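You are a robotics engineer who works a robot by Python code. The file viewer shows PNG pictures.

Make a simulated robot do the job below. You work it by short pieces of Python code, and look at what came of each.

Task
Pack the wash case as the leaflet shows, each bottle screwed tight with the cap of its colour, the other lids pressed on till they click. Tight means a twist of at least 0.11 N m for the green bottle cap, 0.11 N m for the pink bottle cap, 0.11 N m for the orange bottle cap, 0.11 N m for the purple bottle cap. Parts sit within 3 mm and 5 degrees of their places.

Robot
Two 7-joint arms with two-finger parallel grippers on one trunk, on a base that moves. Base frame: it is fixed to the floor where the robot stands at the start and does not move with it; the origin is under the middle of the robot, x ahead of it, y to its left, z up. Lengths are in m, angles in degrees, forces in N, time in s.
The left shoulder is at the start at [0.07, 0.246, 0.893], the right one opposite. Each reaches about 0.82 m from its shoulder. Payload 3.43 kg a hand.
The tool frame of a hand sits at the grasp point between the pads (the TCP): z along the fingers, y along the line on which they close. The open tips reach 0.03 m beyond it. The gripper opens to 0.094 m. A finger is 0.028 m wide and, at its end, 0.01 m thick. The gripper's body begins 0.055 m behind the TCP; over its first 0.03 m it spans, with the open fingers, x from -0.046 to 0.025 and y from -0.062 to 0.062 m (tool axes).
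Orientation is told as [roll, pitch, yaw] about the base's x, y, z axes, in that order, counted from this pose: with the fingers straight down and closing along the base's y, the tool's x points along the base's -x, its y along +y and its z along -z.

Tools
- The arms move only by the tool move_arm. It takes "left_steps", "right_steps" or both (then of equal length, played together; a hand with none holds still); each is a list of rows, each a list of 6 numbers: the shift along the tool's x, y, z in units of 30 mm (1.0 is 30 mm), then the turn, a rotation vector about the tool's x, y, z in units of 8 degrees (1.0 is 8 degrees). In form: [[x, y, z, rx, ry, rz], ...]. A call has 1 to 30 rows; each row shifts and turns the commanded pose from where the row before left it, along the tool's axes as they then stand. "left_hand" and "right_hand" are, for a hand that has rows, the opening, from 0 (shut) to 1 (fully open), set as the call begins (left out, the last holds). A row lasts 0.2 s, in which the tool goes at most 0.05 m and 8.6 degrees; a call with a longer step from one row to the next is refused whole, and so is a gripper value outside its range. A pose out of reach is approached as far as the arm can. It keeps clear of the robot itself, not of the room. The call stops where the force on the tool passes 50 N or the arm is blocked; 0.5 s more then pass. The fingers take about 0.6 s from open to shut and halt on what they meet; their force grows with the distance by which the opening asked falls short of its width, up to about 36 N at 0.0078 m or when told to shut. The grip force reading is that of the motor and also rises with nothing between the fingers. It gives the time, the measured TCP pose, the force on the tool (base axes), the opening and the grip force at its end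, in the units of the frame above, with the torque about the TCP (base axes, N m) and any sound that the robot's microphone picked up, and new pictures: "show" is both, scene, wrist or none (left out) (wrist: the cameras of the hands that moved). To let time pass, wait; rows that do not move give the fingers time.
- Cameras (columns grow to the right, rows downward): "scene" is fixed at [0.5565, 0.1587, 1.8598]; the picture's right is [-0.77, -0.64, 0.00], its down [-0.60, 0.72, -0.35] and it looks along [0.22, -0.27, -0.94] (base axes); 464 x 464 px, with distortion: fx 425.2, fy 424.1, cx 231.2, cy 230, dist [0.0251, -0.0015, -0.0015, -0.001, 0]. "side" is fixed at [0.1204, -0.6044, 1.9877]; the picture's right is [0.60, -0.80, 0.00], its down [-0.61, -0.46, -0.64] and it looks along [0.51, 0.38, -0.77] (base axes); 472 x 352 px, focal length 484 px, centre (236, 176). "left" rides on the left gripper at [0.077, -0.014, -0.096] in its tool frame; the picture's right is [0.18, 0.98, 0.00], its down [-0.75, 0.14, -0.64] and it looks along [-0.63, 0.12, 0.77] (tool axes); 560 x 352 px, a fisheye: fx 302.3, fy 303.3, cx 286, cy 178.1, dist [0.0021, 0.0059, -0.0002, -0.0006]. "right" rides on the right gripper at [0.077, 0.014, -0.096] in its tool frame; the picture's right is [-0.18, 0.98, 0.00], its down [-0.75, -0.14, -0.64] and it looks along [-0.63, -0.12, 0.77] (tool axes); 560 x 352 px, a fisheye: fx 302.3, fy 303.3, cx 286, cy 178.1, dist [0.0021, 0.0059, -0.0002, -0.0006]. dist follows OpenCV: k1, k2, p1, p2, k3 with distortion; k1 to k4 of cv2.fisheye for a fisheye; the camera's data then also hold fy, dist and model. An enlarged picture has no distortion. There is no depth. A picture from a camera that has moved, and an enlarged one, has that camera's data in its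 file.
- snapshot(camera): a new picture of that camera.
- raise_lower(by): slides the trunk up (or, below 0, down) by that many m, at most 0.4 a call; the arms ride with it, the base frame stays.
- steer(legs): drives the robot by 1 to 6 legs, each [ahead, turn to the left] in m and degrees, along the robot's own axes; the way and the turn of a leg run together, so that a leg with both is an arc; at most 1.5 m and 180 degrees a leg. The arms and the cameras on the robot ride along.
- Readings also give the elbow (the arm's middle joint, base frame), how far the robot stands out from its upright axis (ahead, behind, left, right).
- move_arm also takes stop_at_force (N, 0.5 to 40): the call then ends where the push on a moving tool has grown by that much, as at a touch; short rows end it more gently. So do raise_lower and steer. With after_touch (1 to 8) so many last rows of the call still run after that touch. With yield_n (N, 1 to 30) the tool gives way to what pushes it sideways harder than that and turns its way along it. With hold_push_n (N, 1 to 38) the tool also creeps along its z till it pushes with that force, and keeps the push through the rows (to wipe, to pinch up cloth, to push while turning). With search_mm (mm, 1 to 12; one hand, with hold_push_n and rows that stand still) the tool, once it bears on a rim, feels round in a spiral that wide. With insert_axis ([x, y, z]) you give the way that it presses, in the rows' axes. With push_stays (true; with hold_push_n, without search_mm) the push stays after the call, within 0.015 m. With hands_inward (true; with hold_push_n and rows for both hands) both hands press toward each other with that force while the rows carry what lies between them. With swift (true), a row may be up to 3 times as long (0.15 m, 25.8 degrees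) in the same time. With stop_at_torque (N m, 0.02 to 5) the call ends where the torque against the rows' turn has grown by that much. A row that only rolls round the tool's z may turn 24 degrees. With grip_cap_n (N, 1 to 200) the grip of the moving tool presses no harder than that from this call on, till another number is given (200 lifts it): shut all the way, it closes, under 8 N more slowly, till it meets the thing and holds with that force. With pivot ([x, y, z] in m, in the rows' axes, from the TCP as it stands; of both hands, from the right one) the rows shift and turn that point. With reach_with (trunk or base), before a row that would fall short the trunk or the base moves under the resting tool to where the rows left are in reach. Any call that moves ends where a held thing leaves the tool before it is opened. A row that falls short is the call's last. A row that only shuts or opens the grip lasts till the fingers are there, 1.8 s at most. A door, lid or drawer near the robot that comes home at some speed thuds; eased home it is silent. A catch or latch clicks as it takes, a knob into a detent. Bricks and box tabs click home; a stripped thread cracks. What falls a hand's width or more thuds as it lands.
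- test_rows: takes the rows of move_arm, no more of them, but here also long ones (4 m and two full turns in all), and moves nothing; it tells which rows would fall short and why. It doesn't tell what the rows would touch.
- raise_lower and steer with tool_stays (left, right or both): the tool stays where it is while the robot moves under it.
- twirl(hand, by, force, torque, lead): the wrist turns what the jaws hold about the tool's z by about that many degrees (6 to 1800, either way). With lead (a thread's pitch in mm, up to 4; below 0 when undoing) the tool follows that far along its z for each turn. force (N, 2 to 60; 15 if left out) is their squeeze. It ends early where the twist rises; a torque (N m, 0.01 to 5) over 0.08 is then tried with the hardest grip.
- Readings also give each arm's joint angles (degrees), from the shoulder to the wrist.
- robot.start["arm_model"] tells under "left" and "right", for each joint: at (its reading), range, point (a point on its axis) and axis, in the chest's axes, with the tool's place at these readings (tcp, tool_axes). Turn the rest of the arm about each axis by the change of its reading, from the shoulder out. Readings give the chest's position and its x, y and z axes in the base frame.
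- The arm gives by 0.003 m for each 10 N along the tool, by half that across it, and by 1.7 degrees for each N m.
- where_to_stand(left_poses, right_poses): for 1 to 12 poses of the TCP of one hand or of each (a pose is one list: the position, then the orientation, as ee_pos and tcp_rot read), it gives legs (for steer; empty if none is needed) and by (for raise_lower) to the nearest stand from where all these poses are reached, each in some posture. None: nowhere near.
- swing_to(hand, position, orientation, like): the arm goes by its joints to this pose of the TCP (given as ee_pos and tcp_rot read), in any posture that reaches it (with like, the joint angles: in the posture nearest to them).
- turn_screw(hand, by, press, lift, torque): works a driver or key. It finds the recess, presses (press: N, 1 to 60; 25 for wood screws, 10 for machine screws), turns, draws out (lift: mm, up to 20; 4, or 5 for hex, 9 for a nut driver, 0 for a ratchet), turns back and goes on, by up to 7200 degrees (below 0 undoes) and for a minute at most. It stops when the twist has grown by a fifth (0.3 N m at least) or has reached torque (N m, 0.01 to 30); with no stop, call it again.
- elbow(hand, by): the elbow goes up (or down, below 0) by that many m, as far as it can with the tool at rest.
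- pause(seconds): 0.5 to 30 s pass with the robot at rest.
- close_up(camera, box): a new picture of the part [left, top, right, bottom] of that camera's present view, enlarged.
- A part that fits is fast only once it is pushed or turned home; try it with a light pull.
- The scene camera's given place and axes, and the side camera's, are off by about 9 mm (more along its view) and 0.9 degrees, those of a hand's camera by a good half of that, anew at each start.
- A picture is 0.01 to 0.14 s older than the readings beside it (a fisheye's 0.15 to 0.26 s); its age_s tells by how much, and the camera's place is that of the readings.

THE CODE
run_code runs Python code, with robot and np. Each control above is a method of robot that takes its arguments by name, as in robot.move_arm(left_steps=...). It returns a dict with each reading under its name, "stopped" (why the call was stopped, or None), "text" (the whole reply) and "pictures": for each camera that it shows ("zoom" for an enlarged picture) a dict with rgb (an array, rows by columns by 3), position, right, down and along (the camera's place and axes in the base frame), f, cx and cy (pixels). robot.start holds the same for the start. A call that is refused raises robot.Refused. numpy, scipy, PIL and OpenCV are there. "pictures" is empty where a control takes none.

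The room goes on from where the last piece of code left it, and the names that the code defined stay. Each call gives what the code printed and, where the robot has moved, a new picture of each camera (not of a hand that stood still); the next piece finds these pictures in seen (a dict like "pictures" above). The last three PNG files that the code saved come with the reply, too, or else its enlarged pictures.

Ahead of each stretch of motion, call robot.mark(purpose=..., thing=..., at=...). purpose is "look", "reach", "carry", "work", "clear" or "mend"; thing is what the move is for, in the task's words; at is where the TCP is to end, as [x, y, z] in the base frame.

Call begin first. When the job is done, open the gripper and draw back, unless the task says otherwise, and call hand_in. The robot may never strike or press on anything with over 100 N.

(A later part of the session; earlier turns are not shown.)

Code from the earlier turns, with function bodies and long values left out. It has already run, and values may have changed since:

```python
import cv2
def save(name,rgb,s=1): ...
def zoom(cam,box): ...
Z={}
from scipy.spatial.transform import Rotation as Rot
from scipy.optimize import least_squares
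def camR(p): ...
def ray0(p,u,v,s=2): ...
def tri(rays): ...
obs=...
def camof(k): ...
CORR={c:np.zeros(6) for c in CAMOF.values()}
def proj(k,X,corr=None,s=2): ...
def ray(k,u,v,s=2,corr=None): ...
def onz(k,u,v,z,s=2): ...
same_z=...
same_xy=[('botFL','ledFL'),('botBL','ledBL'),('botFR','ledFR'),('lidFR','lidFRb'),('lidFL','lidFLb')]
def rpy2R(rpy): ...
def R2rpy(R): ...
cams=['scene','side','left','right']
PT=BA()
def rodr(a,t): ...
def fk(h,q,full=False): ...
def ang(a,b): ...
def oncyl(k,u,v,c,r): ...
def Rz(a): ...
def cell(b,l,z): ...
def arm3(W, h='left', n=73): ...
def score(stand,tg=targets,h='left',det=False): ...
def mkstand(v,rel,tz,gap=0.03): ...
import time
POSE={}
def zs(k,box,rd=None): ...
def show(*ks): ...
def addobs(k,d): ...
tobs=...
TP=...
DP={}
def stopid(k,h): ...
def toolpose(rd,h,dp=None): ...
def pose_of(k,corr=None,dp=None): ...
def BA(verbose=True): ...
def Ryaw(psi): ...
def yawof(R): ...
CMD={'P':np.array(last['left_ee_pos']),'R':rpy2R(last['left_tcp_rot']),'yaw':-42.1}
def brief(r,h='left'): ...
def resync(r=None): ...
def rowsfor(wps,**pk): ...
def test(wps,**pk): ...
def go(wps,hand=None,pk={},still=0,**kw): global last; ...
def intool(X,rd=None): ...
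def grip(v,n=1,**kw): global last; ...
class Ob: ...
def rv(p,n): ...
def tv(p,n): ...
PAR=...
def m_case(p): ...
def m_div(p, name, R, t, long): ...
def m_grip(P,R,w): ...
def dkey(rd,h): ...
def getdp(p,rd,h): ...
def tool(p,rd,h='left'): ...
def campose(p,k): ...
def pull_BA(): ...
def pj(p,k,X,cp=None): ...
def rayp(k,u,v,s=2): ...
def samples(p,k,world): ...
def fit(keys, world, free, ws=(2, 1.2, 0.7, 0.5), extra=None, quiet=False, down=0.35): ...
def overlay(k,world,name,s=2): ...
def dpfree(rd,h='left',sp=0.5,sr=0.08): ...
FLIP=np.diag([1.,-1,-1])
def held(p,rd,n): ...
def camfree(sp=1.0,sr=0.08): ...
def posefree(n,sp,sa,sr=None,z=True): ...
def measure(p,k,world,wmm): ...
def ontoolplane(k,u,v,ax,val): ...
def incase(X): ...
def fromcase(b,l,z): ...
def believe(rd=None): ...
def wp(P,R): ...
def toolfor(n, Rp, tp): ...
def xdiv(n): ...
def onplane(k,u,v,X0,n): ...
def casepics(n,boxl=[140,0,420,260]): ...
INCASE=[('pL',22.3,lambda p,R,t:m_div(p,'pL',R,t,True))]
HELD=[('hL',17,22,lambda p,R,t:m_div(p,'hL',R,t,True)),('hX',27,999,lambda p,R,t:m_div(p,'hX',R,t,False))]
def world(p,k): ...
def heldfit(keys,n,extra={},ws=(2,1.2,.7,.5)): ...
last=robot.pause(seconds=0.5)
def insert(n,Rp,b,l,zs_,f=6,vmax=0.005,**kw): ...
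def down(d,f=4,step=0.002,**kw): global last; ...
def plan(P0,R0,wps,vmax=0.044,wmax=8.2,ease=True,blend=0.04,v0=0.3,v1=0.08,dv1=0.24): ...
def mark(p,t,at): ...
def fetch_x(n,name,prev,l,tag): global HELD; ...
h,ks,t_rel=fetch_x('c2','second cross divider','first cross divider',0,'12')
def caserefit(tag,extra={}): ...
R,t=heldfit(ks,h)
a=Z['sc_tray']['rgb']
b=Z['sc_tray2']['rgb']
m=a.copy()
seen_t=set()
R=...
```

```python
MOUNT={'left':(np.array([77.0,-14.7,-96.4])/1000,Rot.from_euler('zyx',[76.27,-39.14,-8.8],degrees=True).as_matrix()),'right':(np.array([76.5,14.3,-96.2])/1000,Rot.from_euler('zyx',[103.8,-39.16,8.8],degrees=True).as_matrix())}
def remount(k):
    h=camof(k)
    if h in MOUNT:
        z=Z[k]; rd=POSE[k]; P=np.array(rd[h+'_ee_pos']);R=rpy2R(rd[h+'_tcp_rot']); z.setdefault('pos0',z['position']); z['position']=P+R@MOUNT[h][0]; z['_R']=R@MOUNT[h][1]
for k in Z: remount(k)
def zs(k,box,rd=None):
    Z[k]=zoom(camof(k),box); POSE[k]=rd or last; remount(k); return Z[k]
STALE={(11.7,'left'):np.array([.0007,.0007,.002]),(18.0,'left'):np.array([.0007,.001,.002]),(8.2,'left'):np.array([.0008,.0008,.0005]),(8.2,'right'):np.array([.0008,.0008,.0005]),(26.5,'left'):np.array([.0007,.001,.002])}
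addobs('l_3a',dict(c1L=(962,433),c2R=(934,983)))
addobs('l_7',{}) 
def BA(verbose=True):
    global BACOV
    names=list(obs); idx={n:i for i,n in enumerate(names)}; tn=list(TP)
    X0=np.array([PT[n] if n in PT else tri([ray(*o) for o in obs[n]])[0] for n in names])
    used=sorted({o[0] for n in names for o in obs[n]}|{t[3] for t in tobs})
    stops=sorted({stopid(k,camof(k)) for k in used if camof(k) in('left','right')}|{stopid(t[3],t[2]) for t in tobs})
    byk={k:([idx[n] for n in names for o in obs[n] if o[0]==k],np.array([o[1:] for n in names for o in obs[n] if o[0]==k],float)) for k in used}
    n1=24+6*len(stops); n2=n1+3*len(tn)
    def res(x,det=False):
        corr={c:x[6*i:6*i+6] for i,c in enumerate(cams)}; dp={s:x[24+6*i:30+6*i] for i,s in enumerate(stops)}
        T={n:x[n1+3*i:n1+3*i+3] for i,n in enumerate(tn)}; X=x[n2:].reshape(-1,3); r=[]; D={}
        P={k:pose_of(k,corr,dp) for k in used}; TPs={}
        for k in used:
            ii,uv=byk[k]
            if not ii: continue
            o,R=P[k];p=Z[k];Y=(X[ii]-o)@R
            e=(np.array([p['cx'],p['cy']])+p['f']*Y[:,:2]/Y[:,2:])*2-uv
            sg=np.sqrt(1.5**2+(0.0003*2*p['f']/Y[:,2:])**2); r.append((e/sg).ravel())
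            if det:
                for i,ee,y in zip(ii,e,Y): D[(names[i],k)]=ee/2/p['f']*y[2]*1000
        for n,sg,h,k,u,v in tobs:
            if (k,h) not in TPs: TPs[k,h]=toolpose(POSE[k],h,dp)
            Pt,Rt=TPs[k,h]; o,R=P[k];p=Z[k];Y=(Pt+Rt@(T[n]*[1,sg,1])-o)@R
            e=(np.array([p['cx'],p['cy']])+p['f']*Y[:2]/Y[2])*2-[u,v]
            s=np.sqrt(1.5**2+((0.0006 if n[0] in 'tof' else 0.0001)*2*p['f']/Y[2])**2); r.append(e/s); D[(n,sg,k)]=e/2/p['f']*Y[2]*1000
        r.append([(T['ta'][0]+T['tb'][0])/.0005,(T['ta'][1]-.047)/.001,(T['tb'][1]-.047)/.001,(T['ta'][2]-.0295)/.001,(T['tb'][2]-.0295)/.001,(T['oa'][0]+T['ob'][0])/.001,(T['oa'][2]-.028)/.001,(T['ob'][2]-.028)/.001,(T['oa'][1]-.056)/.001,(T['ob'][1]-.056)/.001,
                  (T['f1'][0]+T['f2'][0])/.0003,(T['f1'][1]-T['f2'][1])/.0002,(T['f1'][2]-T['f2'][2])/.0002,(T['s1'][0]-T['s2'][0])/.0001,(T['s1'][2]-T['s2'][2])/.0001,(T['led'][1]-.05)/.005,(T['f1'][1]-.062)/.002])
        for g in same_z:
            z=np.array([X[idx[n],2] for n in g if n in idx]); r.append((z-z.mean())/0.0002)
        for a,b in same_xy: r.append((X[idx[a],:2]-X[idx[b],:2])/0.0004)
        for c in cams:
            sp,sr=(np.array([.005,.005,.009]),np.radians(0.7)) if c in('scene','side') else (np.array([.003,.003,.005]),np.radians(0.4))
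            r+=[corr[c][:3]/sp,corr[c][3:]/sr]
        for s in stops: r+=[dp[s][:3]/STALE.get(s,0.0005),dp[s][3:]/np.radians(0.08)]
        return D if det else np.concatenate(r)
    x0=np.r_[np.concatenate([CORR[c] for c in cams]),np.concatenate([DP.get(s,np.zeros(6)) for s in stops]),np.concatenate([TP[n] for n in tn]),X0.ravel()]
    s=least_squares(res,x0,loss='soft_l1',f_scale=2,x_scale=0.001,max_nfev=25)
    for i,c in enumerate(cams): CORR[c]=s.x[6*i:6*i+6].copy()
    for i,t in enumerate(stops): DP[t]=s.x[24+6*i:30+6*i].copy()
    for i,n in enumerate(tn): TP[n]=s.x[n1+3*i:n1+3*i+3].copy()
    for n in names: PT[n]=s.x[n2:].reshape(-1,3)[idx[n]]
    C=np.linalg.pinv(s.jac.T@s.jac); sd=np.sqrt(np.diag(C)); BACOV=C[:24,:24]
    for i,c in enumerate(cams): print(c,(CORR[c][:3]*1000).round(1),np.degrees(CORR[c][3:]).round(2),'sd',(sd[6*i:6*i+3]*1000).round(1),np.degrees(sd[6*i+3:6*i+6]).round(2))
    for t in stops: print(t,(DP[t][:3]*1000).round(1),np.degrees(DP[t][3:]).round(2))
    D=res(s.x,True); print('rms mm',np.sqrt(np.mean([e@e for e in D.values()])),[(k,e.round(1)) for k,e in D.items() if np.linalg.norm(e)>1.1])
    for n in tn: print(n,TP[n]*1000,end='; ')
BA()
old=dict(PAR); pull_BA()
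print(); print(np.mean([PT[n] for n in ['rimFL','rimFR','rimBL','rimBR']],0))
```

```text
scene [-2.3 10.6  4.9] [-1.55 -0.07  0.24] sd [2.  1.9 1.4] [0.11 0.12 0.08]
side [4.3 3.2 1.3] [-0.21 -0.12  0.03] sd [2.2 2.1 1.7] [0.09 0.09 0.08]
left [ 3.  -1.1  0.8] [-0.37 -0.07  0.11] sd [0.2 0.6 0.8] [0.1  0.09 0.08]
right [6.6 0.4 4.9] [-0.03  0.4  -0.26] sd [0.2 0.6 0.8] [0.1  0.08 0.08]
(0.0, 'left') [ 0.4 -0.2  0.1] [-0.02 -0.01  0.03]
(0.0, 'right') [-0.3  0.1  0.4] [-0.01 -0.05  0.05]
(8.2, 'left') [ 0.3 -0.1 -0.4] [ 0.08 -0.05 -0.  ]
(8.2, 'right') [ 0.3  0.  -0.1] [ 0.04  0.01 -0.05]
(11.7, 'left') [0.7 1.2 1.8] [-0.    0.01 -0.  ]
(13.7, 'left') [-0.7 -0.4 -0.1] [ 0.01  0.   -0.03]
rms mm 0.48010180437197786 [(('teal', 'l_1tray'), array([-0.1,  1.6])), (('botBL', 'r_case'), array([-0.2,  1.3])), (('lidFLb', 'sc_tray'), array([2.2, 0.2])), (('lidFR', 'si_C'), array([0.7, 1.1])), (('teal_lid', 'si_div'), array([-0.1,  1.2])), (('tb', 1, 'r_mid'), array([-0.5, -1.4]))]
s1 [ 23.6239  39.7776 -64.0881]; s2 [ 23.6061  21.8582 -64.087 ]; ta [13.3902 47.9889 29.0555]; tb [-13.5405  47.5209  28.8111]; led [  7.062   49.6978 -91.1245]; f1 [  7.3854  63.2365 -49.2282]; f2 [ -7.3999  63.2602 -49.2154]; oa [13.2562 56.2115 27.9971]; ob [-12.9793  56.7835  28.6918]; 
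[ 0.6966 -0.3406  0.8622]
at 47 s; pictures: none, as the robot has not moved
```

```python
EPOCH=[(0,'cs0'),(21,'cs1'),(35,'cs2')]   # earlier poses of the case; later ones use 'case'
TNOW=[40.]
def casename(t):
    if t>=TNOW[0]: return 'case'
    return [n for t0,n in EPOCH if t>=t0][-1]
def m_case(p,n='case'):
    o=Ob('case',rv(p,n),np.r_[tv(p,n)[:2],p['case.z']/1000]); g=lambda k:p[k]/1000
    Bo,Lo,Hr,Bl,Ll,Hl,Bi,Li=map(g,['Bo','Lo','Hr','Bl','Ll','Hl','Bi','Li'])
    o.rect(Bo,Lo,Hr,24,44).rect(Bl,Ll,Hl,24,44).rect(Bi,Li,Hr-0.0012,24,44)
    for sx in(1,-1):
        for sy in(1,-1): o.seg((sx*Bl,sy*Ll,0.004),(sx*Bl,sy*Ll,Hl),10)
        o.box((sx*Bi,-Lo,0),(sx*Bo,Lo,Hr-.0012)).box((-Bo,sx*Li,0),(Bo,sx*Lo,Hr-.0012)).box((sx*Bi,-Ll,0),(sx*Bl,Ll,Hl)).box((-Bl,sx*Li,0),(Bl,sx*Ll,Hl))
        o.box((sx*(Bi+.001),-Lo,0),(sx*Bo,Lo,Hr)).box((-Bo,sx*(Li+.001),0),(Bo,sx*Lo,Hr))
    return o
def world(p,k):
    rd=POSE[k]; c=m_case(p,casename(rd['time'])); W=[c,m_grip(*tool(p,rd),rd['left_width'])]
    if camof(k)=='right': W.append(m_grip(*tool(p,rd,'right'),0.094))
    for n,t0,f in INCASE:
        if rd['time']>t0: W.append(f(p,c.R@rv(p,n),c.t+c.R@tv(p,n)))
    for n,t0,t1,f in HELD:
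        if t0<rd['time']<t1: W.append(f(p,*held(p,rd,n)))
    return W
c0=np.mean([PT[n] for n in ['rimFL','rimFR','rimBL','rimBR']],0)*1000
dxy=c0[:2]-[696.06,-339.99]
for n,(x,y,a) in {'cs0':(696.06,-339.99,9.95),'cs1':(696.2,-339.94,10.02),'cs2':(696.68,-339.87,10.22),'case':(696.68,-339.87,10.22)}.items(): PAR.update({n+'.x':x+dxy[0],n+'.y':y+dxy[1],n+'.a':a+0.05})
PAR['case.z']=c0[2]-60.0; PAR['Hr']=60.
for k in list(PAR):
    if k.startswith('dp_') and float(k.split('_')[2].rsplit('.',1)[0])>14: PAR[k]=0.
for n in('hL','hX','hc2'): PAR[n+'.y']=-1.2; PAR[n+'.rx']=0
camn=['cam_%s.%d'%(c,i) for c in cams for i in range(6)]; cam0=np.array([PAR[n] for n in camn]); sc_=np.tile([1000]*3+[180/np.pi]*3,4); Wc=np.linalg.cholesky(np.linalg.inv(BACOV*np.outer(sc_,sc_))).T
campri=lambda p: Wc@(np.array([p[n] for n in camn])-cam0)
KS=['sc_case','si_case','r_case','l_1case','r_1case','l_5','si_5','r_5','sc_5','si_6','r_6','sc_6','l_9','si_9','r_9','sc_9','l_10','sc_10','r_10','sc_12a','si_12a','r_12a','l_12','si_12','r_12','sc_12']
fr={}
for k in KS:
    fr.update(dpfree(POSE[k],'left',.6,.08) if POSE[k]['time'] in(8.2,21.6,31.9,35.6,46.9) else {})
    if camof(k)=='right': fr.update(dpfree(POSE[k],'right',.6,.08))
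for n in('cs0','cs1','cs2','case'): fr.update(posefree(n,1,.3,z=False))
for n in('hL','hX','hc2','pL','p1'): fr.update(posefree(n,1.5,.5,.5))
t0=time.time(); fit(KS,world,fr,ws=(1.8,1.2),quiet=True); print(time.time()-t0)
fr.update({n:(None,10.) for n in camn}); fr.update({k:(None,.5) for k in ['case.z','Bo','Lo','Hr','Bl','Ll','Hl','Bi','Li','pitch','dC']})
fit(KS,world,fr,ws=(1.0,.6),extra=campri); print(time.time()-t0)
R,t=held(PAR,last,'hc2'); print(incase(t+R@[.046,0,-.05]),incase(t+R@[0,0,-.05]),incase(t+R@[-.046,0,-.05]))
overlay('l_12',world,'z0.png'); overlay('l_9',world,'z1.png')
```

```text
17.828613996505737
n {'sc_case': 297, 'si_case': 173, 'r_case': 67, 'l_1case': 240, 'r_1case': 118, 'l_5': 106, 'si_5': 216, 'r_5': 151, 'sc_5': 196, 'si_6': 279, 'r_6': 188, 'sc_6': 391, 'l_9': 183, 'si_9': 238, 'r_9': 195, 'sc_9': 391, 'l_10': 145, 'sc_10': 312, 'r_10': 149, 'sc_12a': 429, 'si_12a': 314, 'r_12a': 213, 'l_12': 245, 'si_12': 269, 'r_12': 238, 'sc_12': 306} med|r| 0.33
cs0.x=696.20(0.23)  cs0.y=-341.27(0.24)  cs0.a=9.84(0.05)  cs1.x=696.30(0.23)  cs1.y=-341.25(0.24)  cs1.a=9.86(0.04)  cs2.x=696.77(0.23)  cs2.y=-341.14(0.26)  cs2.a=10.10(0.06)  case.x=696.76(0.23)  case.y=-341.16(0.24)  case.a=10.07(0.05)  hL.x=1.12(0.60)  hL.y=-0.06(0.21)  hL.a=-0.05(0.16)  hL.z=-7.70(0.52)  hL.rx=0.19(0.16)  hL.ry=-0.07(0.22)  hX.x=22.51(0.34)  hX.y=-0.13(0.15)  hX.a=0.08(0.15)  hX.z=-10.48(0.56)  hX.rx=0.12(0.14)  hX.ry=-0.01(0.36)  hc2.x=22.24(0.36)  hc2.y=-0.04(0.16)  hc2.a=-0.14(0.18)  hc2.z=-4.79(0.65)  hc2.rx=0.09(0.16)  hc2.ry=0.03(0.38)  pL.x=0.29(0.04)  pL.y=0.13(0.09)  pL.a=90.04(0.04)  pL.z=53.33(0.33)  pL.rx=-0.07(0.07)  pL.ry=0.12(0.07)  p1.x=-0.00(0.50)  p1.y=-47.88(0.13)  p1.a=-0.15(0.14)  p1.z=52.88(0.44)  p1.rx=0.21(0.16)  p1.ry=0.03(0.35)  cam_scene.0=-0.60(1.04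)  cam_scene.1=11.87(1.05)  cam_scene.2=4.78(0.86)  cam_scene.3=-1.47(0.06)  cam_scene.4=-0.13(0.06)  cam_scene.5=0.35(0.04)  cam_side.0=0.53(1.34)  cam_side.1=6.77(1.38)  cam_side.2=0.08(0.89)  cam_side.3=-0.06(0.06)  cam_side.4=0.04(0.06)  cam_side.5=0.01(0.04)  cam_left.0=3.18(0.15)  cam_left.1=-0.96(0.36)  cam_left.2=0.26(0.41)  cam_left.3=-0.44(0.06)  cam_left.4=-0.14(0.06)  cam_left.5=0.10(0.05)  cam_right.0=6.65(0.17)  cam_right.1=0.81(0.36)  cam_right.2=4.59(0.44)  cam_right.3=0.07(0.05)  cam_right.4=0.32(0.04)  cam_right.5=-0.19(0.04)  case.z=802.08(0.41)  Bo=50.12(0.05)  Lo=98.07(0.08)  Hr=59.82(0.32)  Bl=54.45(0.05)  Ll=102.23(0.08)  Hl=49.20(0.34)  Bi=46.36(0.05)  Li=94.11(0.09)  pitch=48.01(0.09)  dC=45.83(0.11)
   dp_left_21.60 [0.35 0.01 0.35 0.   0.03 0.01] [0.26 0.54 0.26 0.08 0.08 0.06]
   dp_left_31.90 [ 0.7  -0.16  0.3   0.02  0.02  0.04] [0.3  0.27 0.3  0.07 0.07 0.06]
   dp_left_35.60 [-0.65 -0.24  0.25  0.    0.02  0.01] [0.3  0.3  0.28 0.08 0.07 0.06]
   dp_left_46.90 [0.3  1.39 0.61 0.05 0.03 0.03] [0.29 0.27 0.29 0.07 0.07 0.06]
   dp_left_8.20 [-0.09  0.11 -0.07  0.02  0.01 -0.03] [0.37 0.36 0.35 0.07 0.07 0.06]
   dp_right_0.00 [ 0.3   0.25  0.36  0.01 -0.05  0.02] [0.5  0.46 0.5  0.07 0.06 0.06]
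   dp_right_21.60 [-0.2  -0.08 -0.09  0.    0.03 -0.01] [0.49 0.47 0.49 0.06 0.06 0.05]
   dp_right_26.50 [ 0.21  0.03 -0.08  0.02 -0.   -0.01] [0.45 0.46 0.48 0.06 0.05 0.05]
   dp_right_31.90 [ 0.2   0.01 -0.16  0.01  0.   -0.01] [0.45 0.44 0.47 0.06 0.05 0.05]
   dp_right_35.60 [ 0.04 -0.06 -0.07 -0.    0.    0.  ] [0.48 0.47 0.49 0.06 0.06 0.06]
   dp_right_41.90 [ 0.14 -0.1  -0.23 -0.01  0.02 -0.02] [0.44 0.46 0.47 0.06 0.05 0.05]
   dp_right_46.90 [-0.    0.07 -0.22  0.04  0.04 -0.01] [0.44 0.44 0.47 0.06 0.05 0.05]
   dp_right_8.20 [ 0.09 -0.15 -0.18  0.01  0.02 -0.02] [0.5  0.47 0.49 0.06 0.06 0.06]
40.62182092666626
[46.793   3.0258 70.9221] [ 0.7944  3.0896 71.2831] [-45.2041   3.1533  71.6441]
at 47 s; pictures: z0.png, z1.png
```

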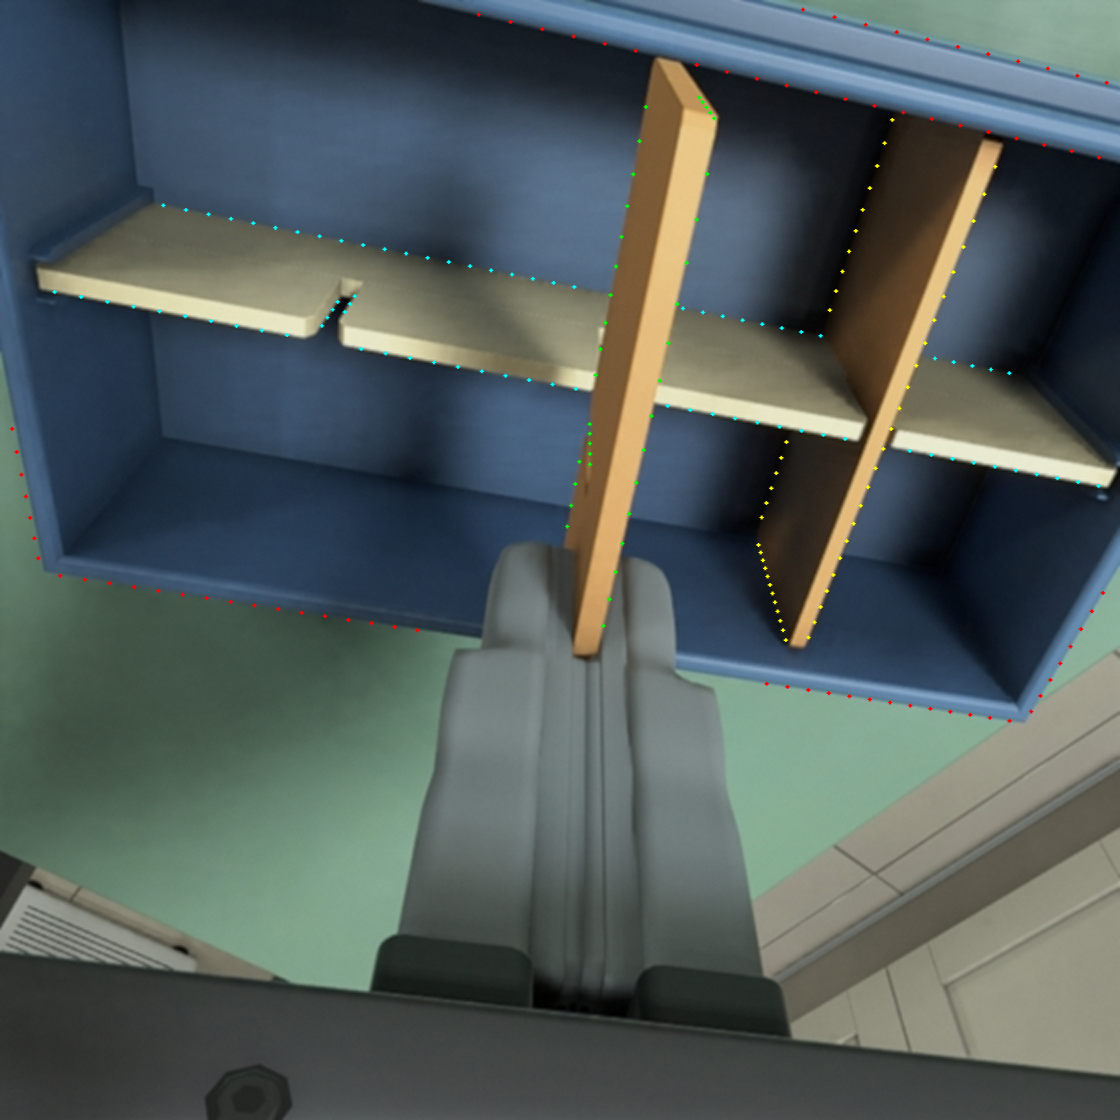

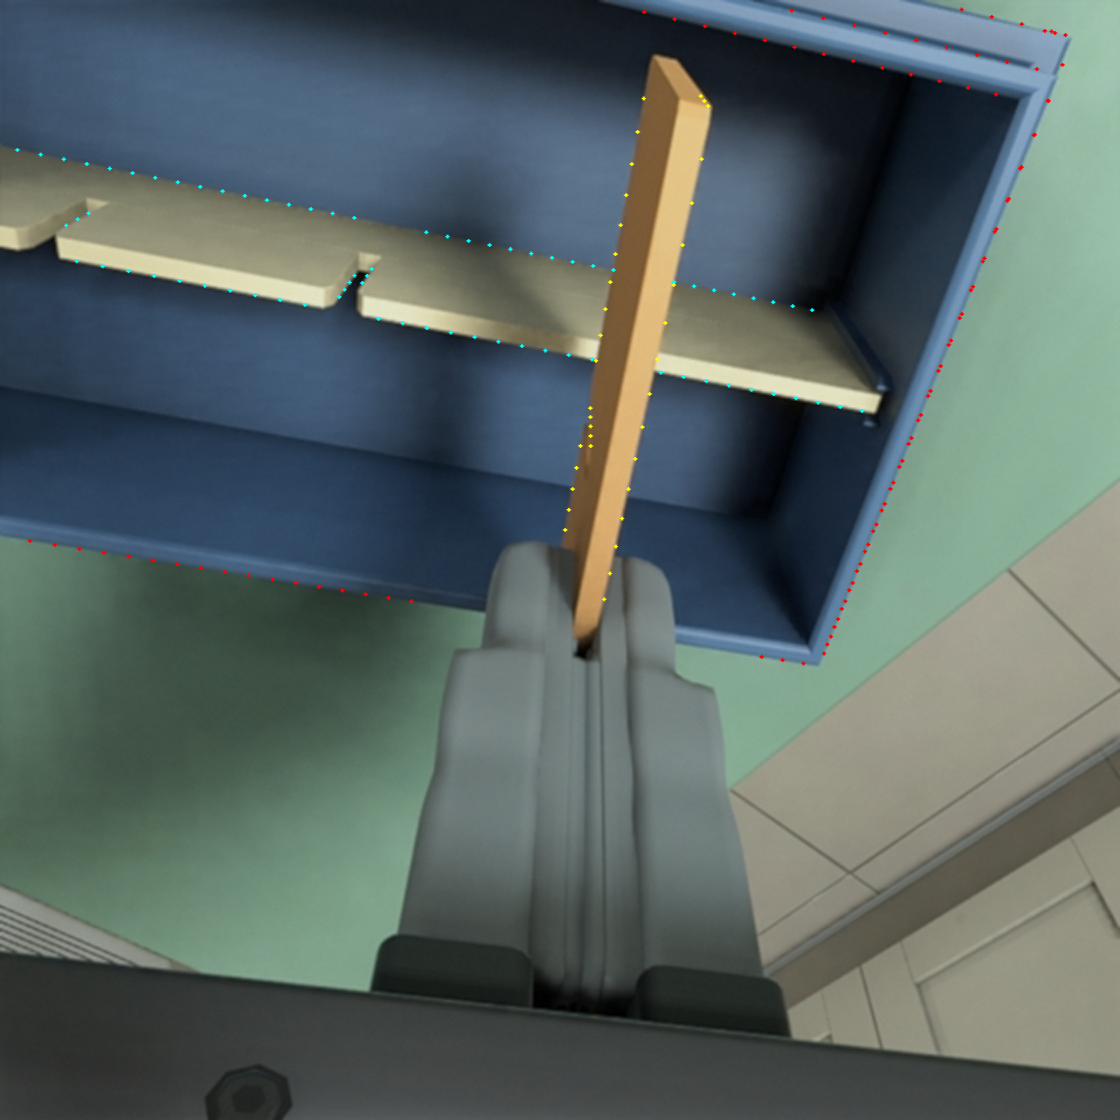

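```python
TC={'P':np.array(last['left_ee_pos']),'R':Rot.from_rotvec(np.radians([0.18,-0.17,-0.09])).as_matrix()@rpy2R(last['left_tcp_rot'])}
import re
def runrows(rows,hand=None,**kw):
    global last
    if hand is not None: kw['left_hand']=float(hand)
    r=robot.move_arm(left_steps=[[float(x) for x in q] for q in rows],**kw); last=r; brief(r)
    n=len(rows)
    if r['stopped']:
        m=re.search(r'row (\d+)',r['stopped']); n=int(m.group(1)) if m else n
    for q in rows[:n]:
        TC['P']=TC['P']+TC['R']@np.array(q[:3])*0.03; TC['R']=TC['R']@Rot.from_rotvec(np.radians(np.array(q[3:])*8)).as_matrix()
    P=np.array(r['left_ee_pos']);R=rpy2R(r['left_tcp_rot']); e=Rot.from_matrix(R@TC['R'].T).as_rotvec()
    print('   vs TC mm',((P-TC['P'])*1000).round(1),'deg',np.degrees(e).round(2))
    big=np.linalg.norm(e)>np.radians(1.2)
    TC['R']=Rot.from_rotvec(e*(1 if big else 0.15)).as_matrix()@TC['R']; TC['P']=TC['P']+(P-TC['P'])*(0.35 if np.linalg.norm(P-TC['P'])<0.004 and not r['stopped'] else 1)
    return r
def setcmd(P,R):
    CMD['P']=P.copy(); CMD['R']=R.copy(); y=yawof(R); CMD['yaw']=y+360*round((CMD['yaw']-y)/360)
def usetc(): setcmd(TC['P'],TC['R'])
def go(wps,hand=None,pk={},still=0,**kw):
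    rows,P,R,Q=rowsfor(wps,**pk); rows+=[[0.]*6]*still; assert len(rows)<=30,len(rows)
    r=runrows(rows,hand,**kw); print('   vs aim mm',((np.array(r['left_ee_pos'])-P)*1000).round(1)); CMD['yaw']=wps[-1][1]; usetc(); return r
def grip(v,n=1,**kw): return runrows([[0.]*6]*n,v,**kw)
def down(d,f=4,step=0.002,**kw):
    n=int(np.ceil(d/step)); r=runrows([[0,0,d/n/0.03,0,0,0]]*n,stop_at_force=f,**kw); usetc(); return r
believe()
r=insert('hc2',rv(PAR,'case'),0.2,0.1,(117,106,48.),f=5)
k13=casepics(13); show('l_13')
```

```text
t 51.0 stop stopped in row 18 (left hand): the force on the tool changed by as much as was asked; the commanded pose now lies on the row's line, as far along as the tool got | pos [0.6751, -0.3453, 0.8604] rot [0.3, 0.3, -169.9] F [1.4, 0.4, 0.3] M [0.0, 0.02, -0.01] w 0.0019 g 36.6 
   q [117.6, -13.0, 5.3, 79.0, 13.1, -43.6, -103.9] elbow [0.5428, -0.1612, 1.2973] chest [0.1752, -0.068, 1.1918]
   >> left joints allow a turn about the tool's z of: [110.0, -50.0]
   >> stopped in row 18 (left hand): the force on the tool changed by as much as was asked; the commanded pose now lies on the row's line, as far along as the tool got
   vs TC mm [0.1 0.8 5.8] deg [-0.29 -0.1   0.01]
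   vs aim mm [ 0.1 -0.4  5.5]
at 51 s; pictures: scene, left, side, z0.png
```

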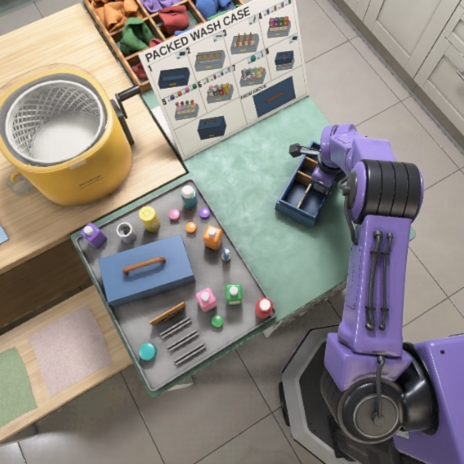

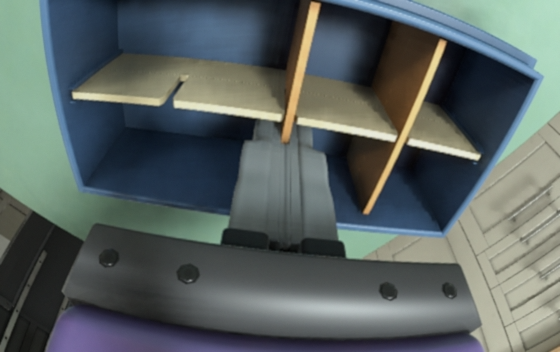

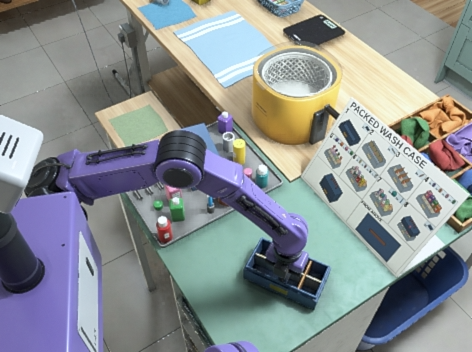

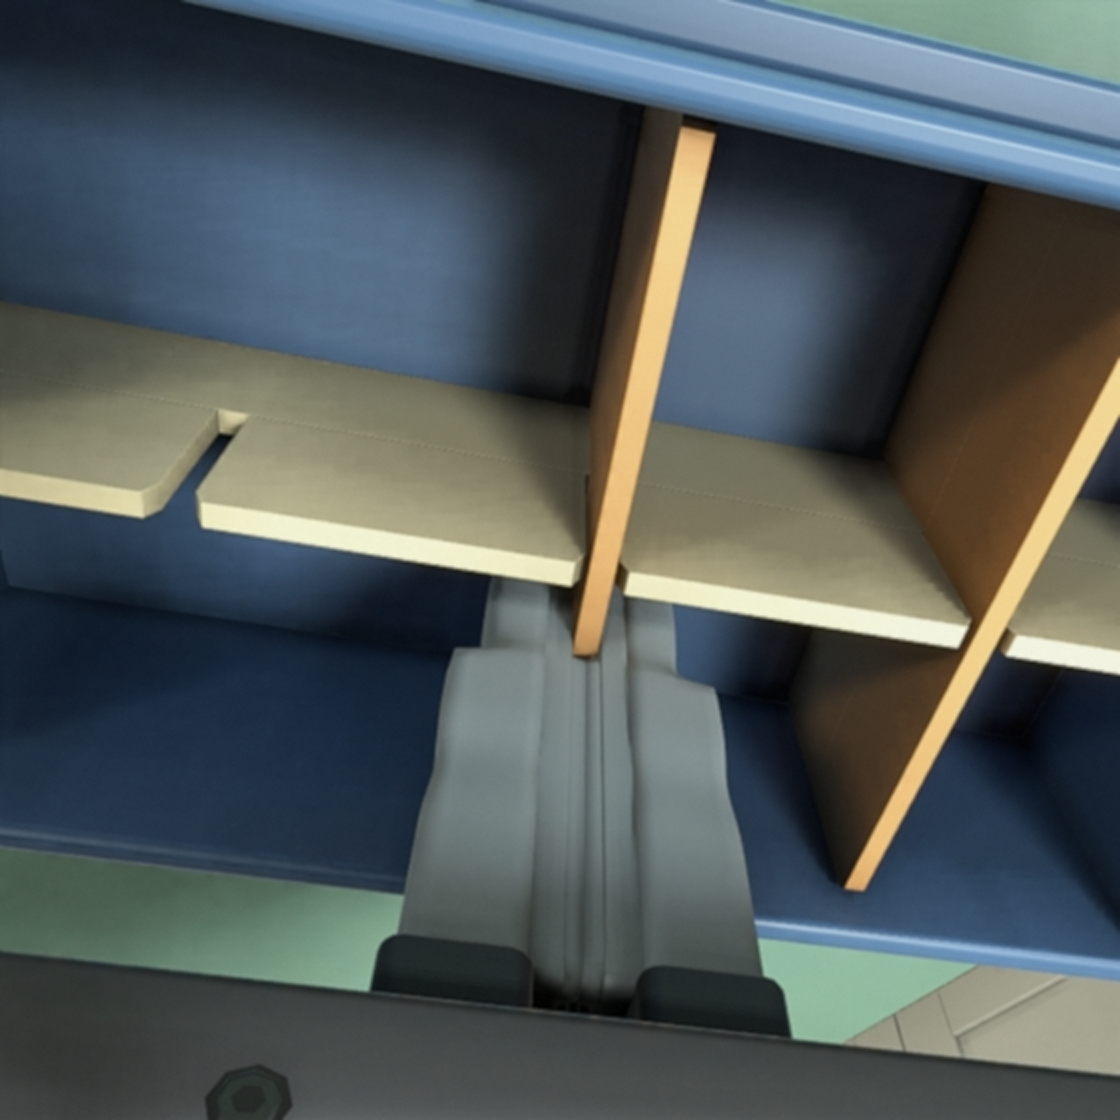

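```python
PAR.update({'bW':19.,'bR':4.,'bH':70.,'nR':9.5,'nH':86.5,'cR':13.5,'cH':18.,'yR':19.5,'yH':87.5,'kR':19.5,'kH':60.,'tR':19.5,'tH':60.,'tr':14.5,'th':79.,'rR':19.5,'rH':71.,'rr':12.5,'rh':89.,'dR':19.,'dh':24.,'lB':54.3,'lL':102.2,'lH':68.5,'tray.z':805.2})
def cylo(o,r,z0,z1,n=10,top=True,bev=0.0005,c=(0.,0.),bottom=False):
    c=np.array(c); o.cyl.append((c,r,z0+0.001,z1-bev,n)); o.csol+= [(c,r,z0,z1-bev),(c,r-bev,z0,z1)]
    if top: o.circ.append(((c[0],c[1],z1-bev*0.3),r-bev*0.3,40))
    if bottom: o.circ.append(((c[0],c[1],z0+0.0002),r-0.0002,40))
    return o
def m_bottle(p,name,R,t):
    o=Ob(name,R,t); W,r,H,nr,nh=[p[k]/1000 for k in('bW','bR','bH','nR','nH')]
    for sx in(1,-1):
        for sy in(1,-1): c=np.array([sx*(W-r),sy*(W-r)]); o.cyl.append((c,r,r,H-r,14)); o.csol.append((c,r,0,H-r))
    o.box((-W,-W+r,0),(W,W-r,H-r)).box((-W+r,-W,0),(W-r,W,H-r)); e=0.293*r
    o.box((-W+e,-W+r,0),(W-e,W-r,H-e)).box((-W+r,-W+e,0),(W-r,W-e,H-e)).box((-W+r,-W+r,0),(W-r,W-r,H))
    for s in(1,-1): o.seg((s*(W-e),-W+r,H-e),(s*(W-e),W-r,H-e),8).seg((-W+r,s*(W-e),H-e),(W-r,s*(W-e),H-e),8)
    return cylo(o,nr,H,nh,6,bev=0.001)
def m_cap(p,name,R,t): return cylo(Ob(name,R,t),p['cR']/1000,0,p['cH']/1000,6,bev=0.0008)
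def m_yellow(p,name,R,t): return cylo(Ob(name,R,t),p['yR']/1000,0,p['yH']/1000,20,bev=0.0008)
def m_beaker(p,name,R,t): return cylo(Ob(name,R,t),p['kR']/1000,0,p['kH']/1000,16,bev=0.0005)
def m_teal(p,name,R,t):
    o=cylo(Ob(name,R,t),p['tR']/1000,0,p['tH']/1000,16,bev=0.0008); return cylo(o,p['tr']/1000,p['tH']/1000,p['th']/1000-0.003,6,top=False,bev=0.002)
def m_red(p,name,R,t):
    o=cylo(Ob(name,R,t),p['rR']/1000,0,p['rH']/1000,16,bev=0.0008); return cylo(o,p['rr']/1000,p['rH']/1000,p['rh']/1000,6,bev=0.0008)
def m_tlid(p,name,R,t): return cylo(Ob(name,R,t),p['dR']/1000,0,p['dh']/1000,8,bev=0.0008)
def m_lid(p,name,R,t):
    o=Ob(name,R,t); B,L,H=p['lB']/1000,p['lL']/1000,p['lH']/1000; o.rect(B,L,H,24,44).rect(B,L,0,24,44).box((-B,-L,0),(B,L,H)).box((-.007,-.056,H),(.007,.056,H+.028))
    for sx in(1,-1):
        for sy in(1,-1): o.seg((sx*B,sy*L,0.002),(sx*B,sy*L,H),16)
    return o
MOD={'purple':m_bottle,'orange':m_bottle,'pink':m_bottle,'green':m_bottle,'cap_pink':m_cap,'cap_purple':m_cap,'cap_orange':m_cap,'cap_green':m_cap,'yellow':m_yellow,'beaker':m_beaker,'teal':m_teal,'red':m_red,'teal_lid':m_tlid,'lid':m_lid,'c3':lambda p,n,R,t:m_div(p,n,R,t+[0,0,.05],False)}
def tri2(n): return tri([rayp(*o) for o in obs[n]])[0]
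A0={'green':132.5,'pink':247.1,'orange':288.1,'purple':89.0,'yellow':167.,'teal':78.6,'red':240.8}   # label directions
for n in MOD:
    if n=='lid': X=np.mean([tri2(k) for k in('lidFL','lidFR','lidBL','lidBR')],0); a=ang(tri2('lidFR'),tri2('lidFL'))-90
    elif n=='c3': X=(tri2('c3L')+tri2('c3R'))/2; a=ang(tri2('c3R'),tri2('c3L'))
    else: X=tri2(n); a=A0.get(n,0)
    PAR.update({'t_%s.x'%n:X[0]*1000,'t_%s.y'%n:X[1]*1000,'t_%s.a'%n:a})
GONE={}; TSH=[(40.,'ts1')]; PAR.update({'ts1.x':-2.,'ts1.y':1.,'ts1.a':0.}); TC0=np.array([.8,.08,0])
def traypose(p,n,t):
    R=rv(p,'t_'+n); X=np.r_[tv(p,'t_'+n)[:2],p['tray.z']/1000]; sh=[s for t0,s in TSH if t>t0]
    if sh: Rs=rv(p,sh[-1]); R=Rs@R; X=TC0+Rs@(X-TC0)+tv(p,sh[-1])
    return R,X
def wtray(p,k):
    rd=POSE[k]; W=[m_grip(*tool(p,rd),rd['left_width'])]
    for n,f in MOD.items():
        if rd['time']<GONE.get(n,1e9): W.append(f(p,n,*traypose(p,n,rd['time'])))
    return W
fr={}
for n in MOD:
    fr.update({'t_%s.x'%n:(None,1.5),'t_%s.y'%n:(None,1.5)})
    if MOD[n] is m_bottle or n in('lid','c3'): fr['t_%s.a'%n]=(None,1.5)
fr.update({k:(None,1.) for k in ['bW','bR','bH','nR','nH','cR','cH','yR','yH','kR','kH','tR','tH','tr','rR','rH','rr','rh','dR','dh','lB','lL','lH']}); fr['tray.z']=(None,.3)
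KT=['sc_A','sc_B','sc_C','si_A','si_B','si_C','l_1tray','sc_div','si_div','l_left','l_div']
t0=time.time(); fit(KT,wtray,fr,ws=(1.5,1,.6)); print(time.time()-t0)
overlay('sc_B',wtray,'z0.png'); overlay('l_1tray',wtray,'z1.png'); overlay('si_C',wtray,'z2.png')
```

```text
n {'sc_A': 234, 'sc_B': 232, 'sc_C': 168, 'si_A': 352, 'si_B': 243, 'si_C': 267, 'l_1tray': 401, 'sc_div': 177, 'si_div': 231, 'l_left': 106, 'l_div': 105} med|r| 0.46
t_purple.x=1033.83(0.18)  t_purple.y=124.29(0.12)  t_purple.a=88.90(0.67)  t_orange.x=800.52(0.13)  t_orange.y=-59.01(0.12)  t_orange.a=287.97(0.82)  t_pink.x=712.37(0.09)  t_pink.y=70.25(0.08)  t_pink.a=246.35(0.35)  t_green.x=669.85(0.10)  t_green.y=19.57(0.10)  t_green.a=133.17(0.41)  t_cap_pink.x=924.60(0.17)  t_cap_pink.y=-49.65(0.12)  t_cap_purple.x=866.32(0.16)  t_cap_purple.y=-102.51(0.12)  t_cap_orange.x=867.56(0.16)  t_cap_orange.y=-49.82(0.12)  t_cap_green.x=662.36(0.18)  t_cap_green.y=90.57(0.20)  t_yellow.x=951.56(0.12)  t_yellow.y=5.24(0.08)  t_beaker.x=977.64(0.16)  t_beaker.y=66.67(0.10)  t_teal.x=919.44(0.15)  t_teal.y=-105.50(0.09)  t_red.x=594.97(0.09)  t_red.y=0.74(0.11)  t_teal_lid.x=743.96(0.25)  t_teal_lid.y=246.79(0.15)  t_lid.x=869.07(0.10)  t_lid.y=104.89(0.08)  t_lid.a=-32.59(0.04)  t_c3.x=763.79(0.10)  t_c3.y=152.03(0.08)  t_c3.a=69.83(0.14)  bW=19.21(0.08)  bR=5.10(0.47)  bH=70.75(0.37)  nR=9.57(0.07)  nH=85.42(0.24)  cR=13.86(0.07)  cH=18.33(0.25)  yR=19.38(0.07)  yH=87.66(0.26)  kR=18.95(0.09)  kH=59.41(0.27)  tR=19.13(0.08)  tH=60.03(0.56)  tr=15.04(0.14)  rR=19.32(0.09)  rH=70.68(0.58)  rr=12.12(0.13)  rh=89.38(0.42)  dR=19.02(0.10)  dh=24.31(0.39)  lB=54.34(0.06)  lL=102.35(0.09)  lH=69.13(0.29)  tray.z=805.33(0.14)
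32.13387370109558
at 51 s; pictures: z0.png, z1.png, z2.png
```

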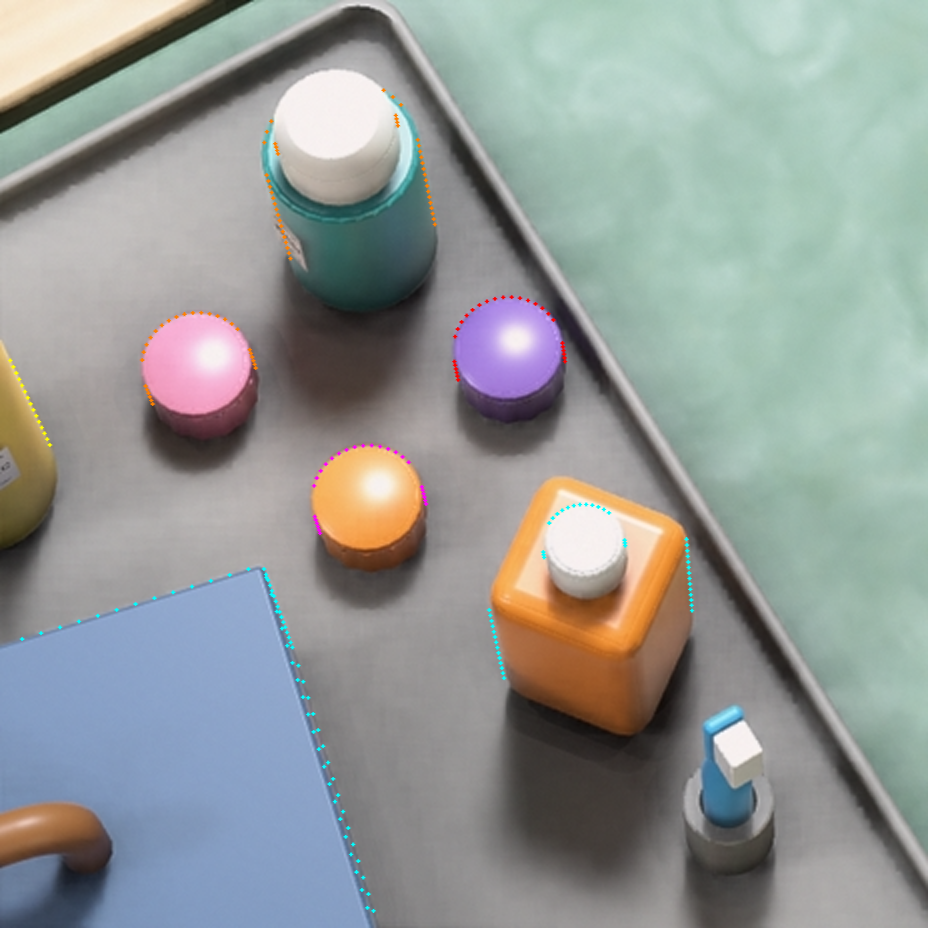

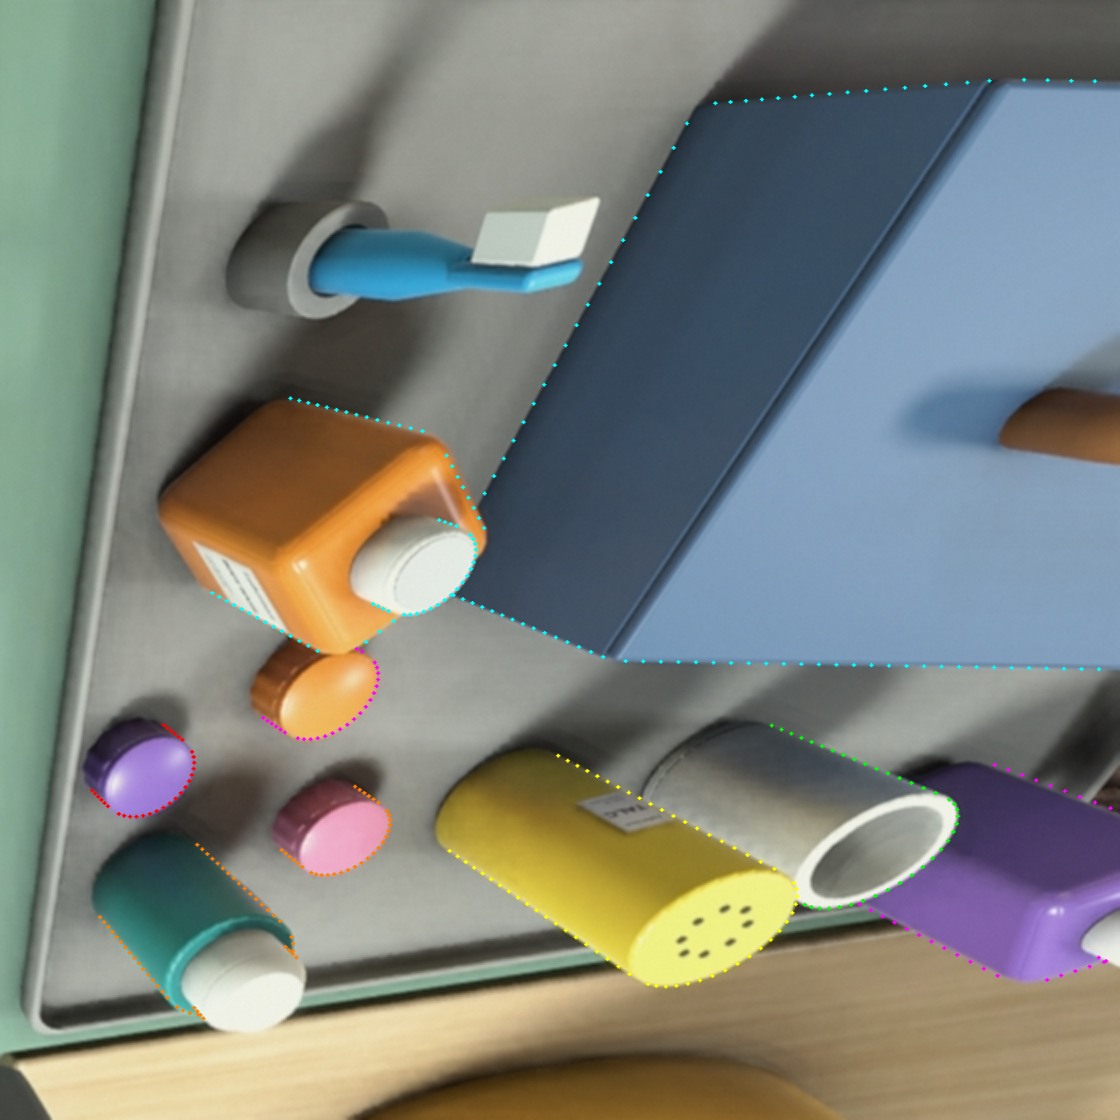

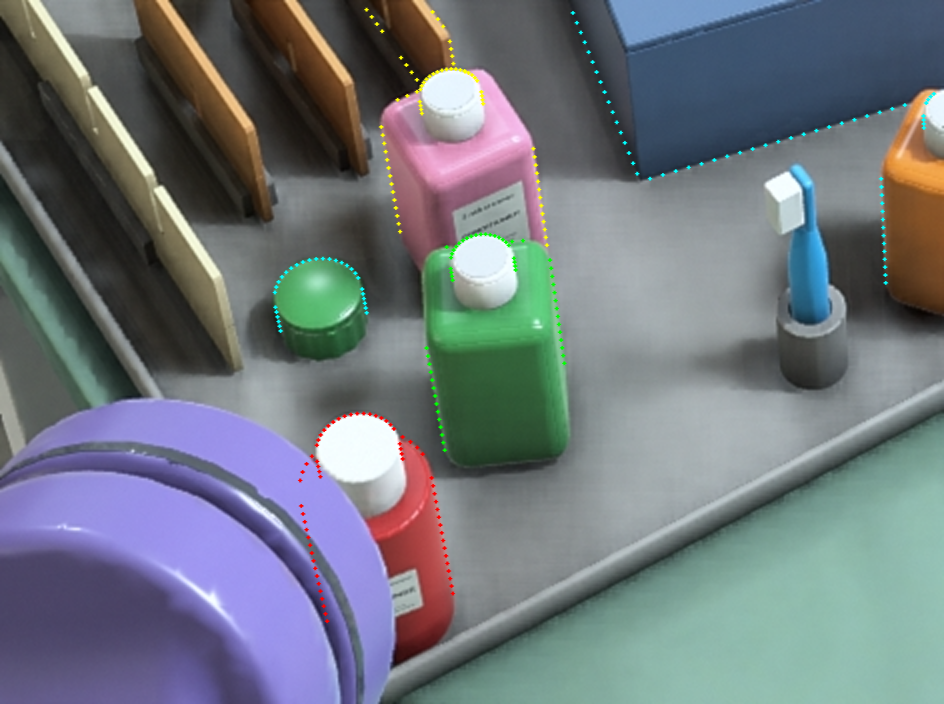

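```python
def traypics(tag):
    zs('sc_%sA'%tag,[72,195,187,310]); zs('sc_%sB'%tag,[155,178,255,278]); zs('sc_%sC'%tag,[135,255,280,385]); return ['sc_%sA'%tag,'sc_%sB'%tag,'sc_%sC'%tag]
kk=traypics('14')
fit(kk,wtray,posefree('ts1',3,1,z=False),ws=(2.5,1.5,.8))
fit(kk,wtray,{'t_c3.x':(None,1),'t_c3.y':(None,1),'t_c3.a':(None,1)},ws=(1,.6))
def xdiv(n):
    R,X=traypose(PAR,n,last['time']); a=np.degrees(np.arctan2(R[1,0],R[0,0])); c=X+[0,0,.05]; PT[n+'L']=c+R@[.045,0,0]; PT[n+'R']=c-R@[.045,0,0]
    return c-Ryaw(a-180)@[0.023,0.0,0.009],a-180
def fetch_x(n,name,prev,l,tag):
    global HELD
    usetc(); P0=CMD['P'].copy()
    mark('clear',prev,P0+[0,0,0.06]); r=grip(0.235); t_rel=r['time']; HELD=[(a,b,min(c,t_rel-0.05),f) for a,b,c,f in HELD]
    G,a=xdiv(n)
    w=[(P0+[0,0,0.035],CMD['yaw']),(P0+[0,0.01,0.10],CMD['yaw']),(np.r_[G[:2],0.975]+[0,-0.005,0],a),(G+[0,0,0.05],a),(G,a)]
    mark('reach',name,G); r=go(w)
    zs('sc_%sa'%tag,[265,135,360,230]); zs('si_%sa'%tag,[232,232,342,314]); zs('r_%sa'%tag,[445,60,560,200])
    assert r['stopped'] is None
    believe(); loc=FLIP@(((PT[n+'L']+PT[n+'R'])/2-CMD['P'])@CMD['R'])*1000; print('in hand',loc); assert abs(loc[1])<2
    r=grip(0); zs('l_%sa'%tag,[140,0,420,260]); assert 0.001<r['left_width']<0.004; GONE[n]=r['time']
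    usetc(); P0=CMD['P'].copy(); h='h'+n
    PAR.update({h+'.x':loc[0],h+'.y':0,h+'.z':loc[2],h+'.a':0.,h+'.rx':0,h+'.ry':0})
    HELD.append((h,r['time']-0.1,9999,lambda p,R,t:m_div(p,h,R,t,False)))
    y=CMD['yaw']; CMD['yaw']=-170; Hh=wp(*toolfor(h,rv(PAR,'case'),fromcase(0.2,l,118))); CMD['yaw']=y
    w=[(P0+[0,0,0.03],y),(P0+[0.0,0,0.12],y),(Hh[0]+[0,0.01,0.055],Hh[1]),(Hh[0],Hh[1])]
    mark('carry',name,Hh[0]-[0,0,0.065]); r=go(w,still=1)
    ks=casepics(tag); return h,ks,t_rel
h,ks,t_rel=fetch_x('c3','third cross divider','second cross divider',48.,'15')
PAR.update({'p2.x':0.1,'p2.y':0.1,'p2.z':53.,'p2.a':0.}); INCASE.append(('p2',t_rel-0.05,lambda p,R,t:m_div(p,'p2',R,t,False)))
caserefit('15a',{**posefree('p2',1,1),'pL.x':(None,.3),'pL.y':(None,.3)})
def heldfit(keys,n,extra={},ws=(2,1.2,.7,.5),rot=.6):
    rd=POSE[keys[0]]
    fit(keys,world,{**posefree(n,1.,rot,rot),n+'.y':(0.,.3),**dpfree(rd,'left',.8,.12),**dpfree(rd,'right'),**extra},ws=ws)
    R,t=held(PAR,rd,n); Rc=rv(PAR,'case').T@R; print('held in case',incase(t).round(2),'rot',Rot.from_matrix(Rc).as_euler('zyx',degrees=True).round(2)); return R,t
R,t=heldfit(ks,h); print(incase(t+R@[.046,0,-.05]),incase(t+R@[0,0,-.05]),incase(t+R@[-.046,0,-.05]))
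overlay(ks[0],world,'z0.png'); overlay(ks[2],world,'z1.png')
```

```text
n {'sc_14A': 422, 'sc_14B': 263, 'sc_14C': 333} med|r| 0.59
ts1.x=-1.95(0.05)  ts1.y=0.88(0.05)  ts1.a=0.15(0.02)
n {'sc_14A': 421, 'sc_14B': 259, 'sc_14C': 333} med|r| 0.55
t_c3.x=763.55(0.14)  t_c3.y=152.03(0.10)  t_c3.a=69.91(0.26)
t 51.5 stop None | pos [0.6751, -0.3455, 0.8602] rot [0.2, 0.3, -169.9] F [-0.2, -0.2, -0.4] M [0.0, -0.03, -0.01] w 0.0222 g 0.0 
   q [117.6, -13.0, 5.3, 79.0, 13.1, -43.6, -103.9] elbow [0.544, -0.1585, 1.2982] chest [0.1753, -0.068, 1.1918]
   >> left joints allow a turn about the tool's z of: [110.0, -50.0]
   vs TC mm [ 0.  -0.2 -0.2] deg [-0.15 -0.07  0.01]
t 55.8 stop None | pos [0.7525, 0.1311, 0.8637] rot [0.1, -0.1, -109.8] F [0.7, -0.3, -0.8] M [0.0, -0.01, -0.02] w 0.0222 g 0.1 
   q [144.9, 35.4, -40.5, 114.2, 7.7, -20.4, -116.9] elbow [0.6251, 0.1058, 1.3647] chest [0.1755, -0.0677, 1.1919]
   >> left joints allow a turn about the tool's z of: [110.0, -330.0]
   vs TC mm [-1.1 -0.  -0.4] deg [-0.11 -0.05  0.13]
   vs aim mm [-1.1 -0.1 -0.6]
in hand [23.4596 -1.0162 -8.3323]
t 56.3 stop None | pos [0.7527, 0.1299, 0.8634] rot [0.1, 0.0, -109.8] F [0.0, 0.7, 0.8] M [0.01, -0.07, 0.05] w 0.0018 g 35.8 
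   q [144.9, 35.4, -40.5, 114.3, 7.7, -20.2, -116.9] elbow [0.625, 0.1033, 1.362] chest [0.1755, -0.0678, 1.1919]
   >> left joints allow a turn about the tool's z of: [110.0, -330.0]
   vs TC mm [-0.5 -1.2 -0.6] deg [ 0.   -0.08  0.11]
t 60.1 stop None | pos [0.6643, -0.2987, 0.9295] rot [0.2, 0.0, -170.0] F [0.8, 0.7, -0.3] M [-0.01, 0.0, 0.02] w 0.0018 g 35.8 
   q [133.6, -8.3, 7.7, 96.0, 11.4, -42.9, -105.7] elbow [0.5299, -0.1194, 1.3676] chest [0.1753, -0.068, 1.192]
   >> left joints allow a turn about the tool's z of: [120.0, -50.0]
   vs TC mm [-1.2 -0.7  1.1] deg [-0.2  -0.03 -0.07]
   vs aim mm [-1.2 -0.7  1.1]
n {'sc_15a': 457, 'si_15a': 357, 'r_15a': 255} med|r| 0.41
case.x=696.95(0.04)  case.y=-341.13(0.06)  case.a=10.07(0.03)  p2.x=0.22(0.80)  p2.y=-0.55(0.12)  p2.a=-0.16(0.17)  p2.z=53.35(0.32)  pL.x=0.35(0.08)  pL.y=0.09(0.28)
   dp_right_55.80 [ 0.07  0.09 -0.21  0.03  0.04 -0.  ] [0.39 0.4  0.41 0.05 0.05 0.05]
n {'l_15': 271, 'si_15': 304, 'r_15': 265, 'sc_15': 219} med|r| 0.44
hc3.x=23.20(0.29)  hc3.y=-0.04(0.11)  hc3.a=-0.13(0.17)  hc3.z=-7.88(0.51)  hc3.rx=0.05(0.16)  hc3.ry=-0.02(0.44)
   dp_left_60.10 [ 1.35  0.55  0.84  0.   -0.02 -0.04] [0.14 0.14 0.18 0.08 0.09 0.06]
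   dp_right_60.10 [ 0.12  0.1  -0.24  0.03  0.05  0.  ] [0.38 0.38 0.4  0.05 0.05 0.05]
held in case [ -0.09  47.68 120.39] rot [-0.23 -0.04 -0.15]
[45.9417 47.3609 70.426 ] [-0.0579 47.5493 70.3917] [-46.0575  47.7377  70.3575]
at 60 s; pictures: scene, left, side, z0.png, z1.png
```

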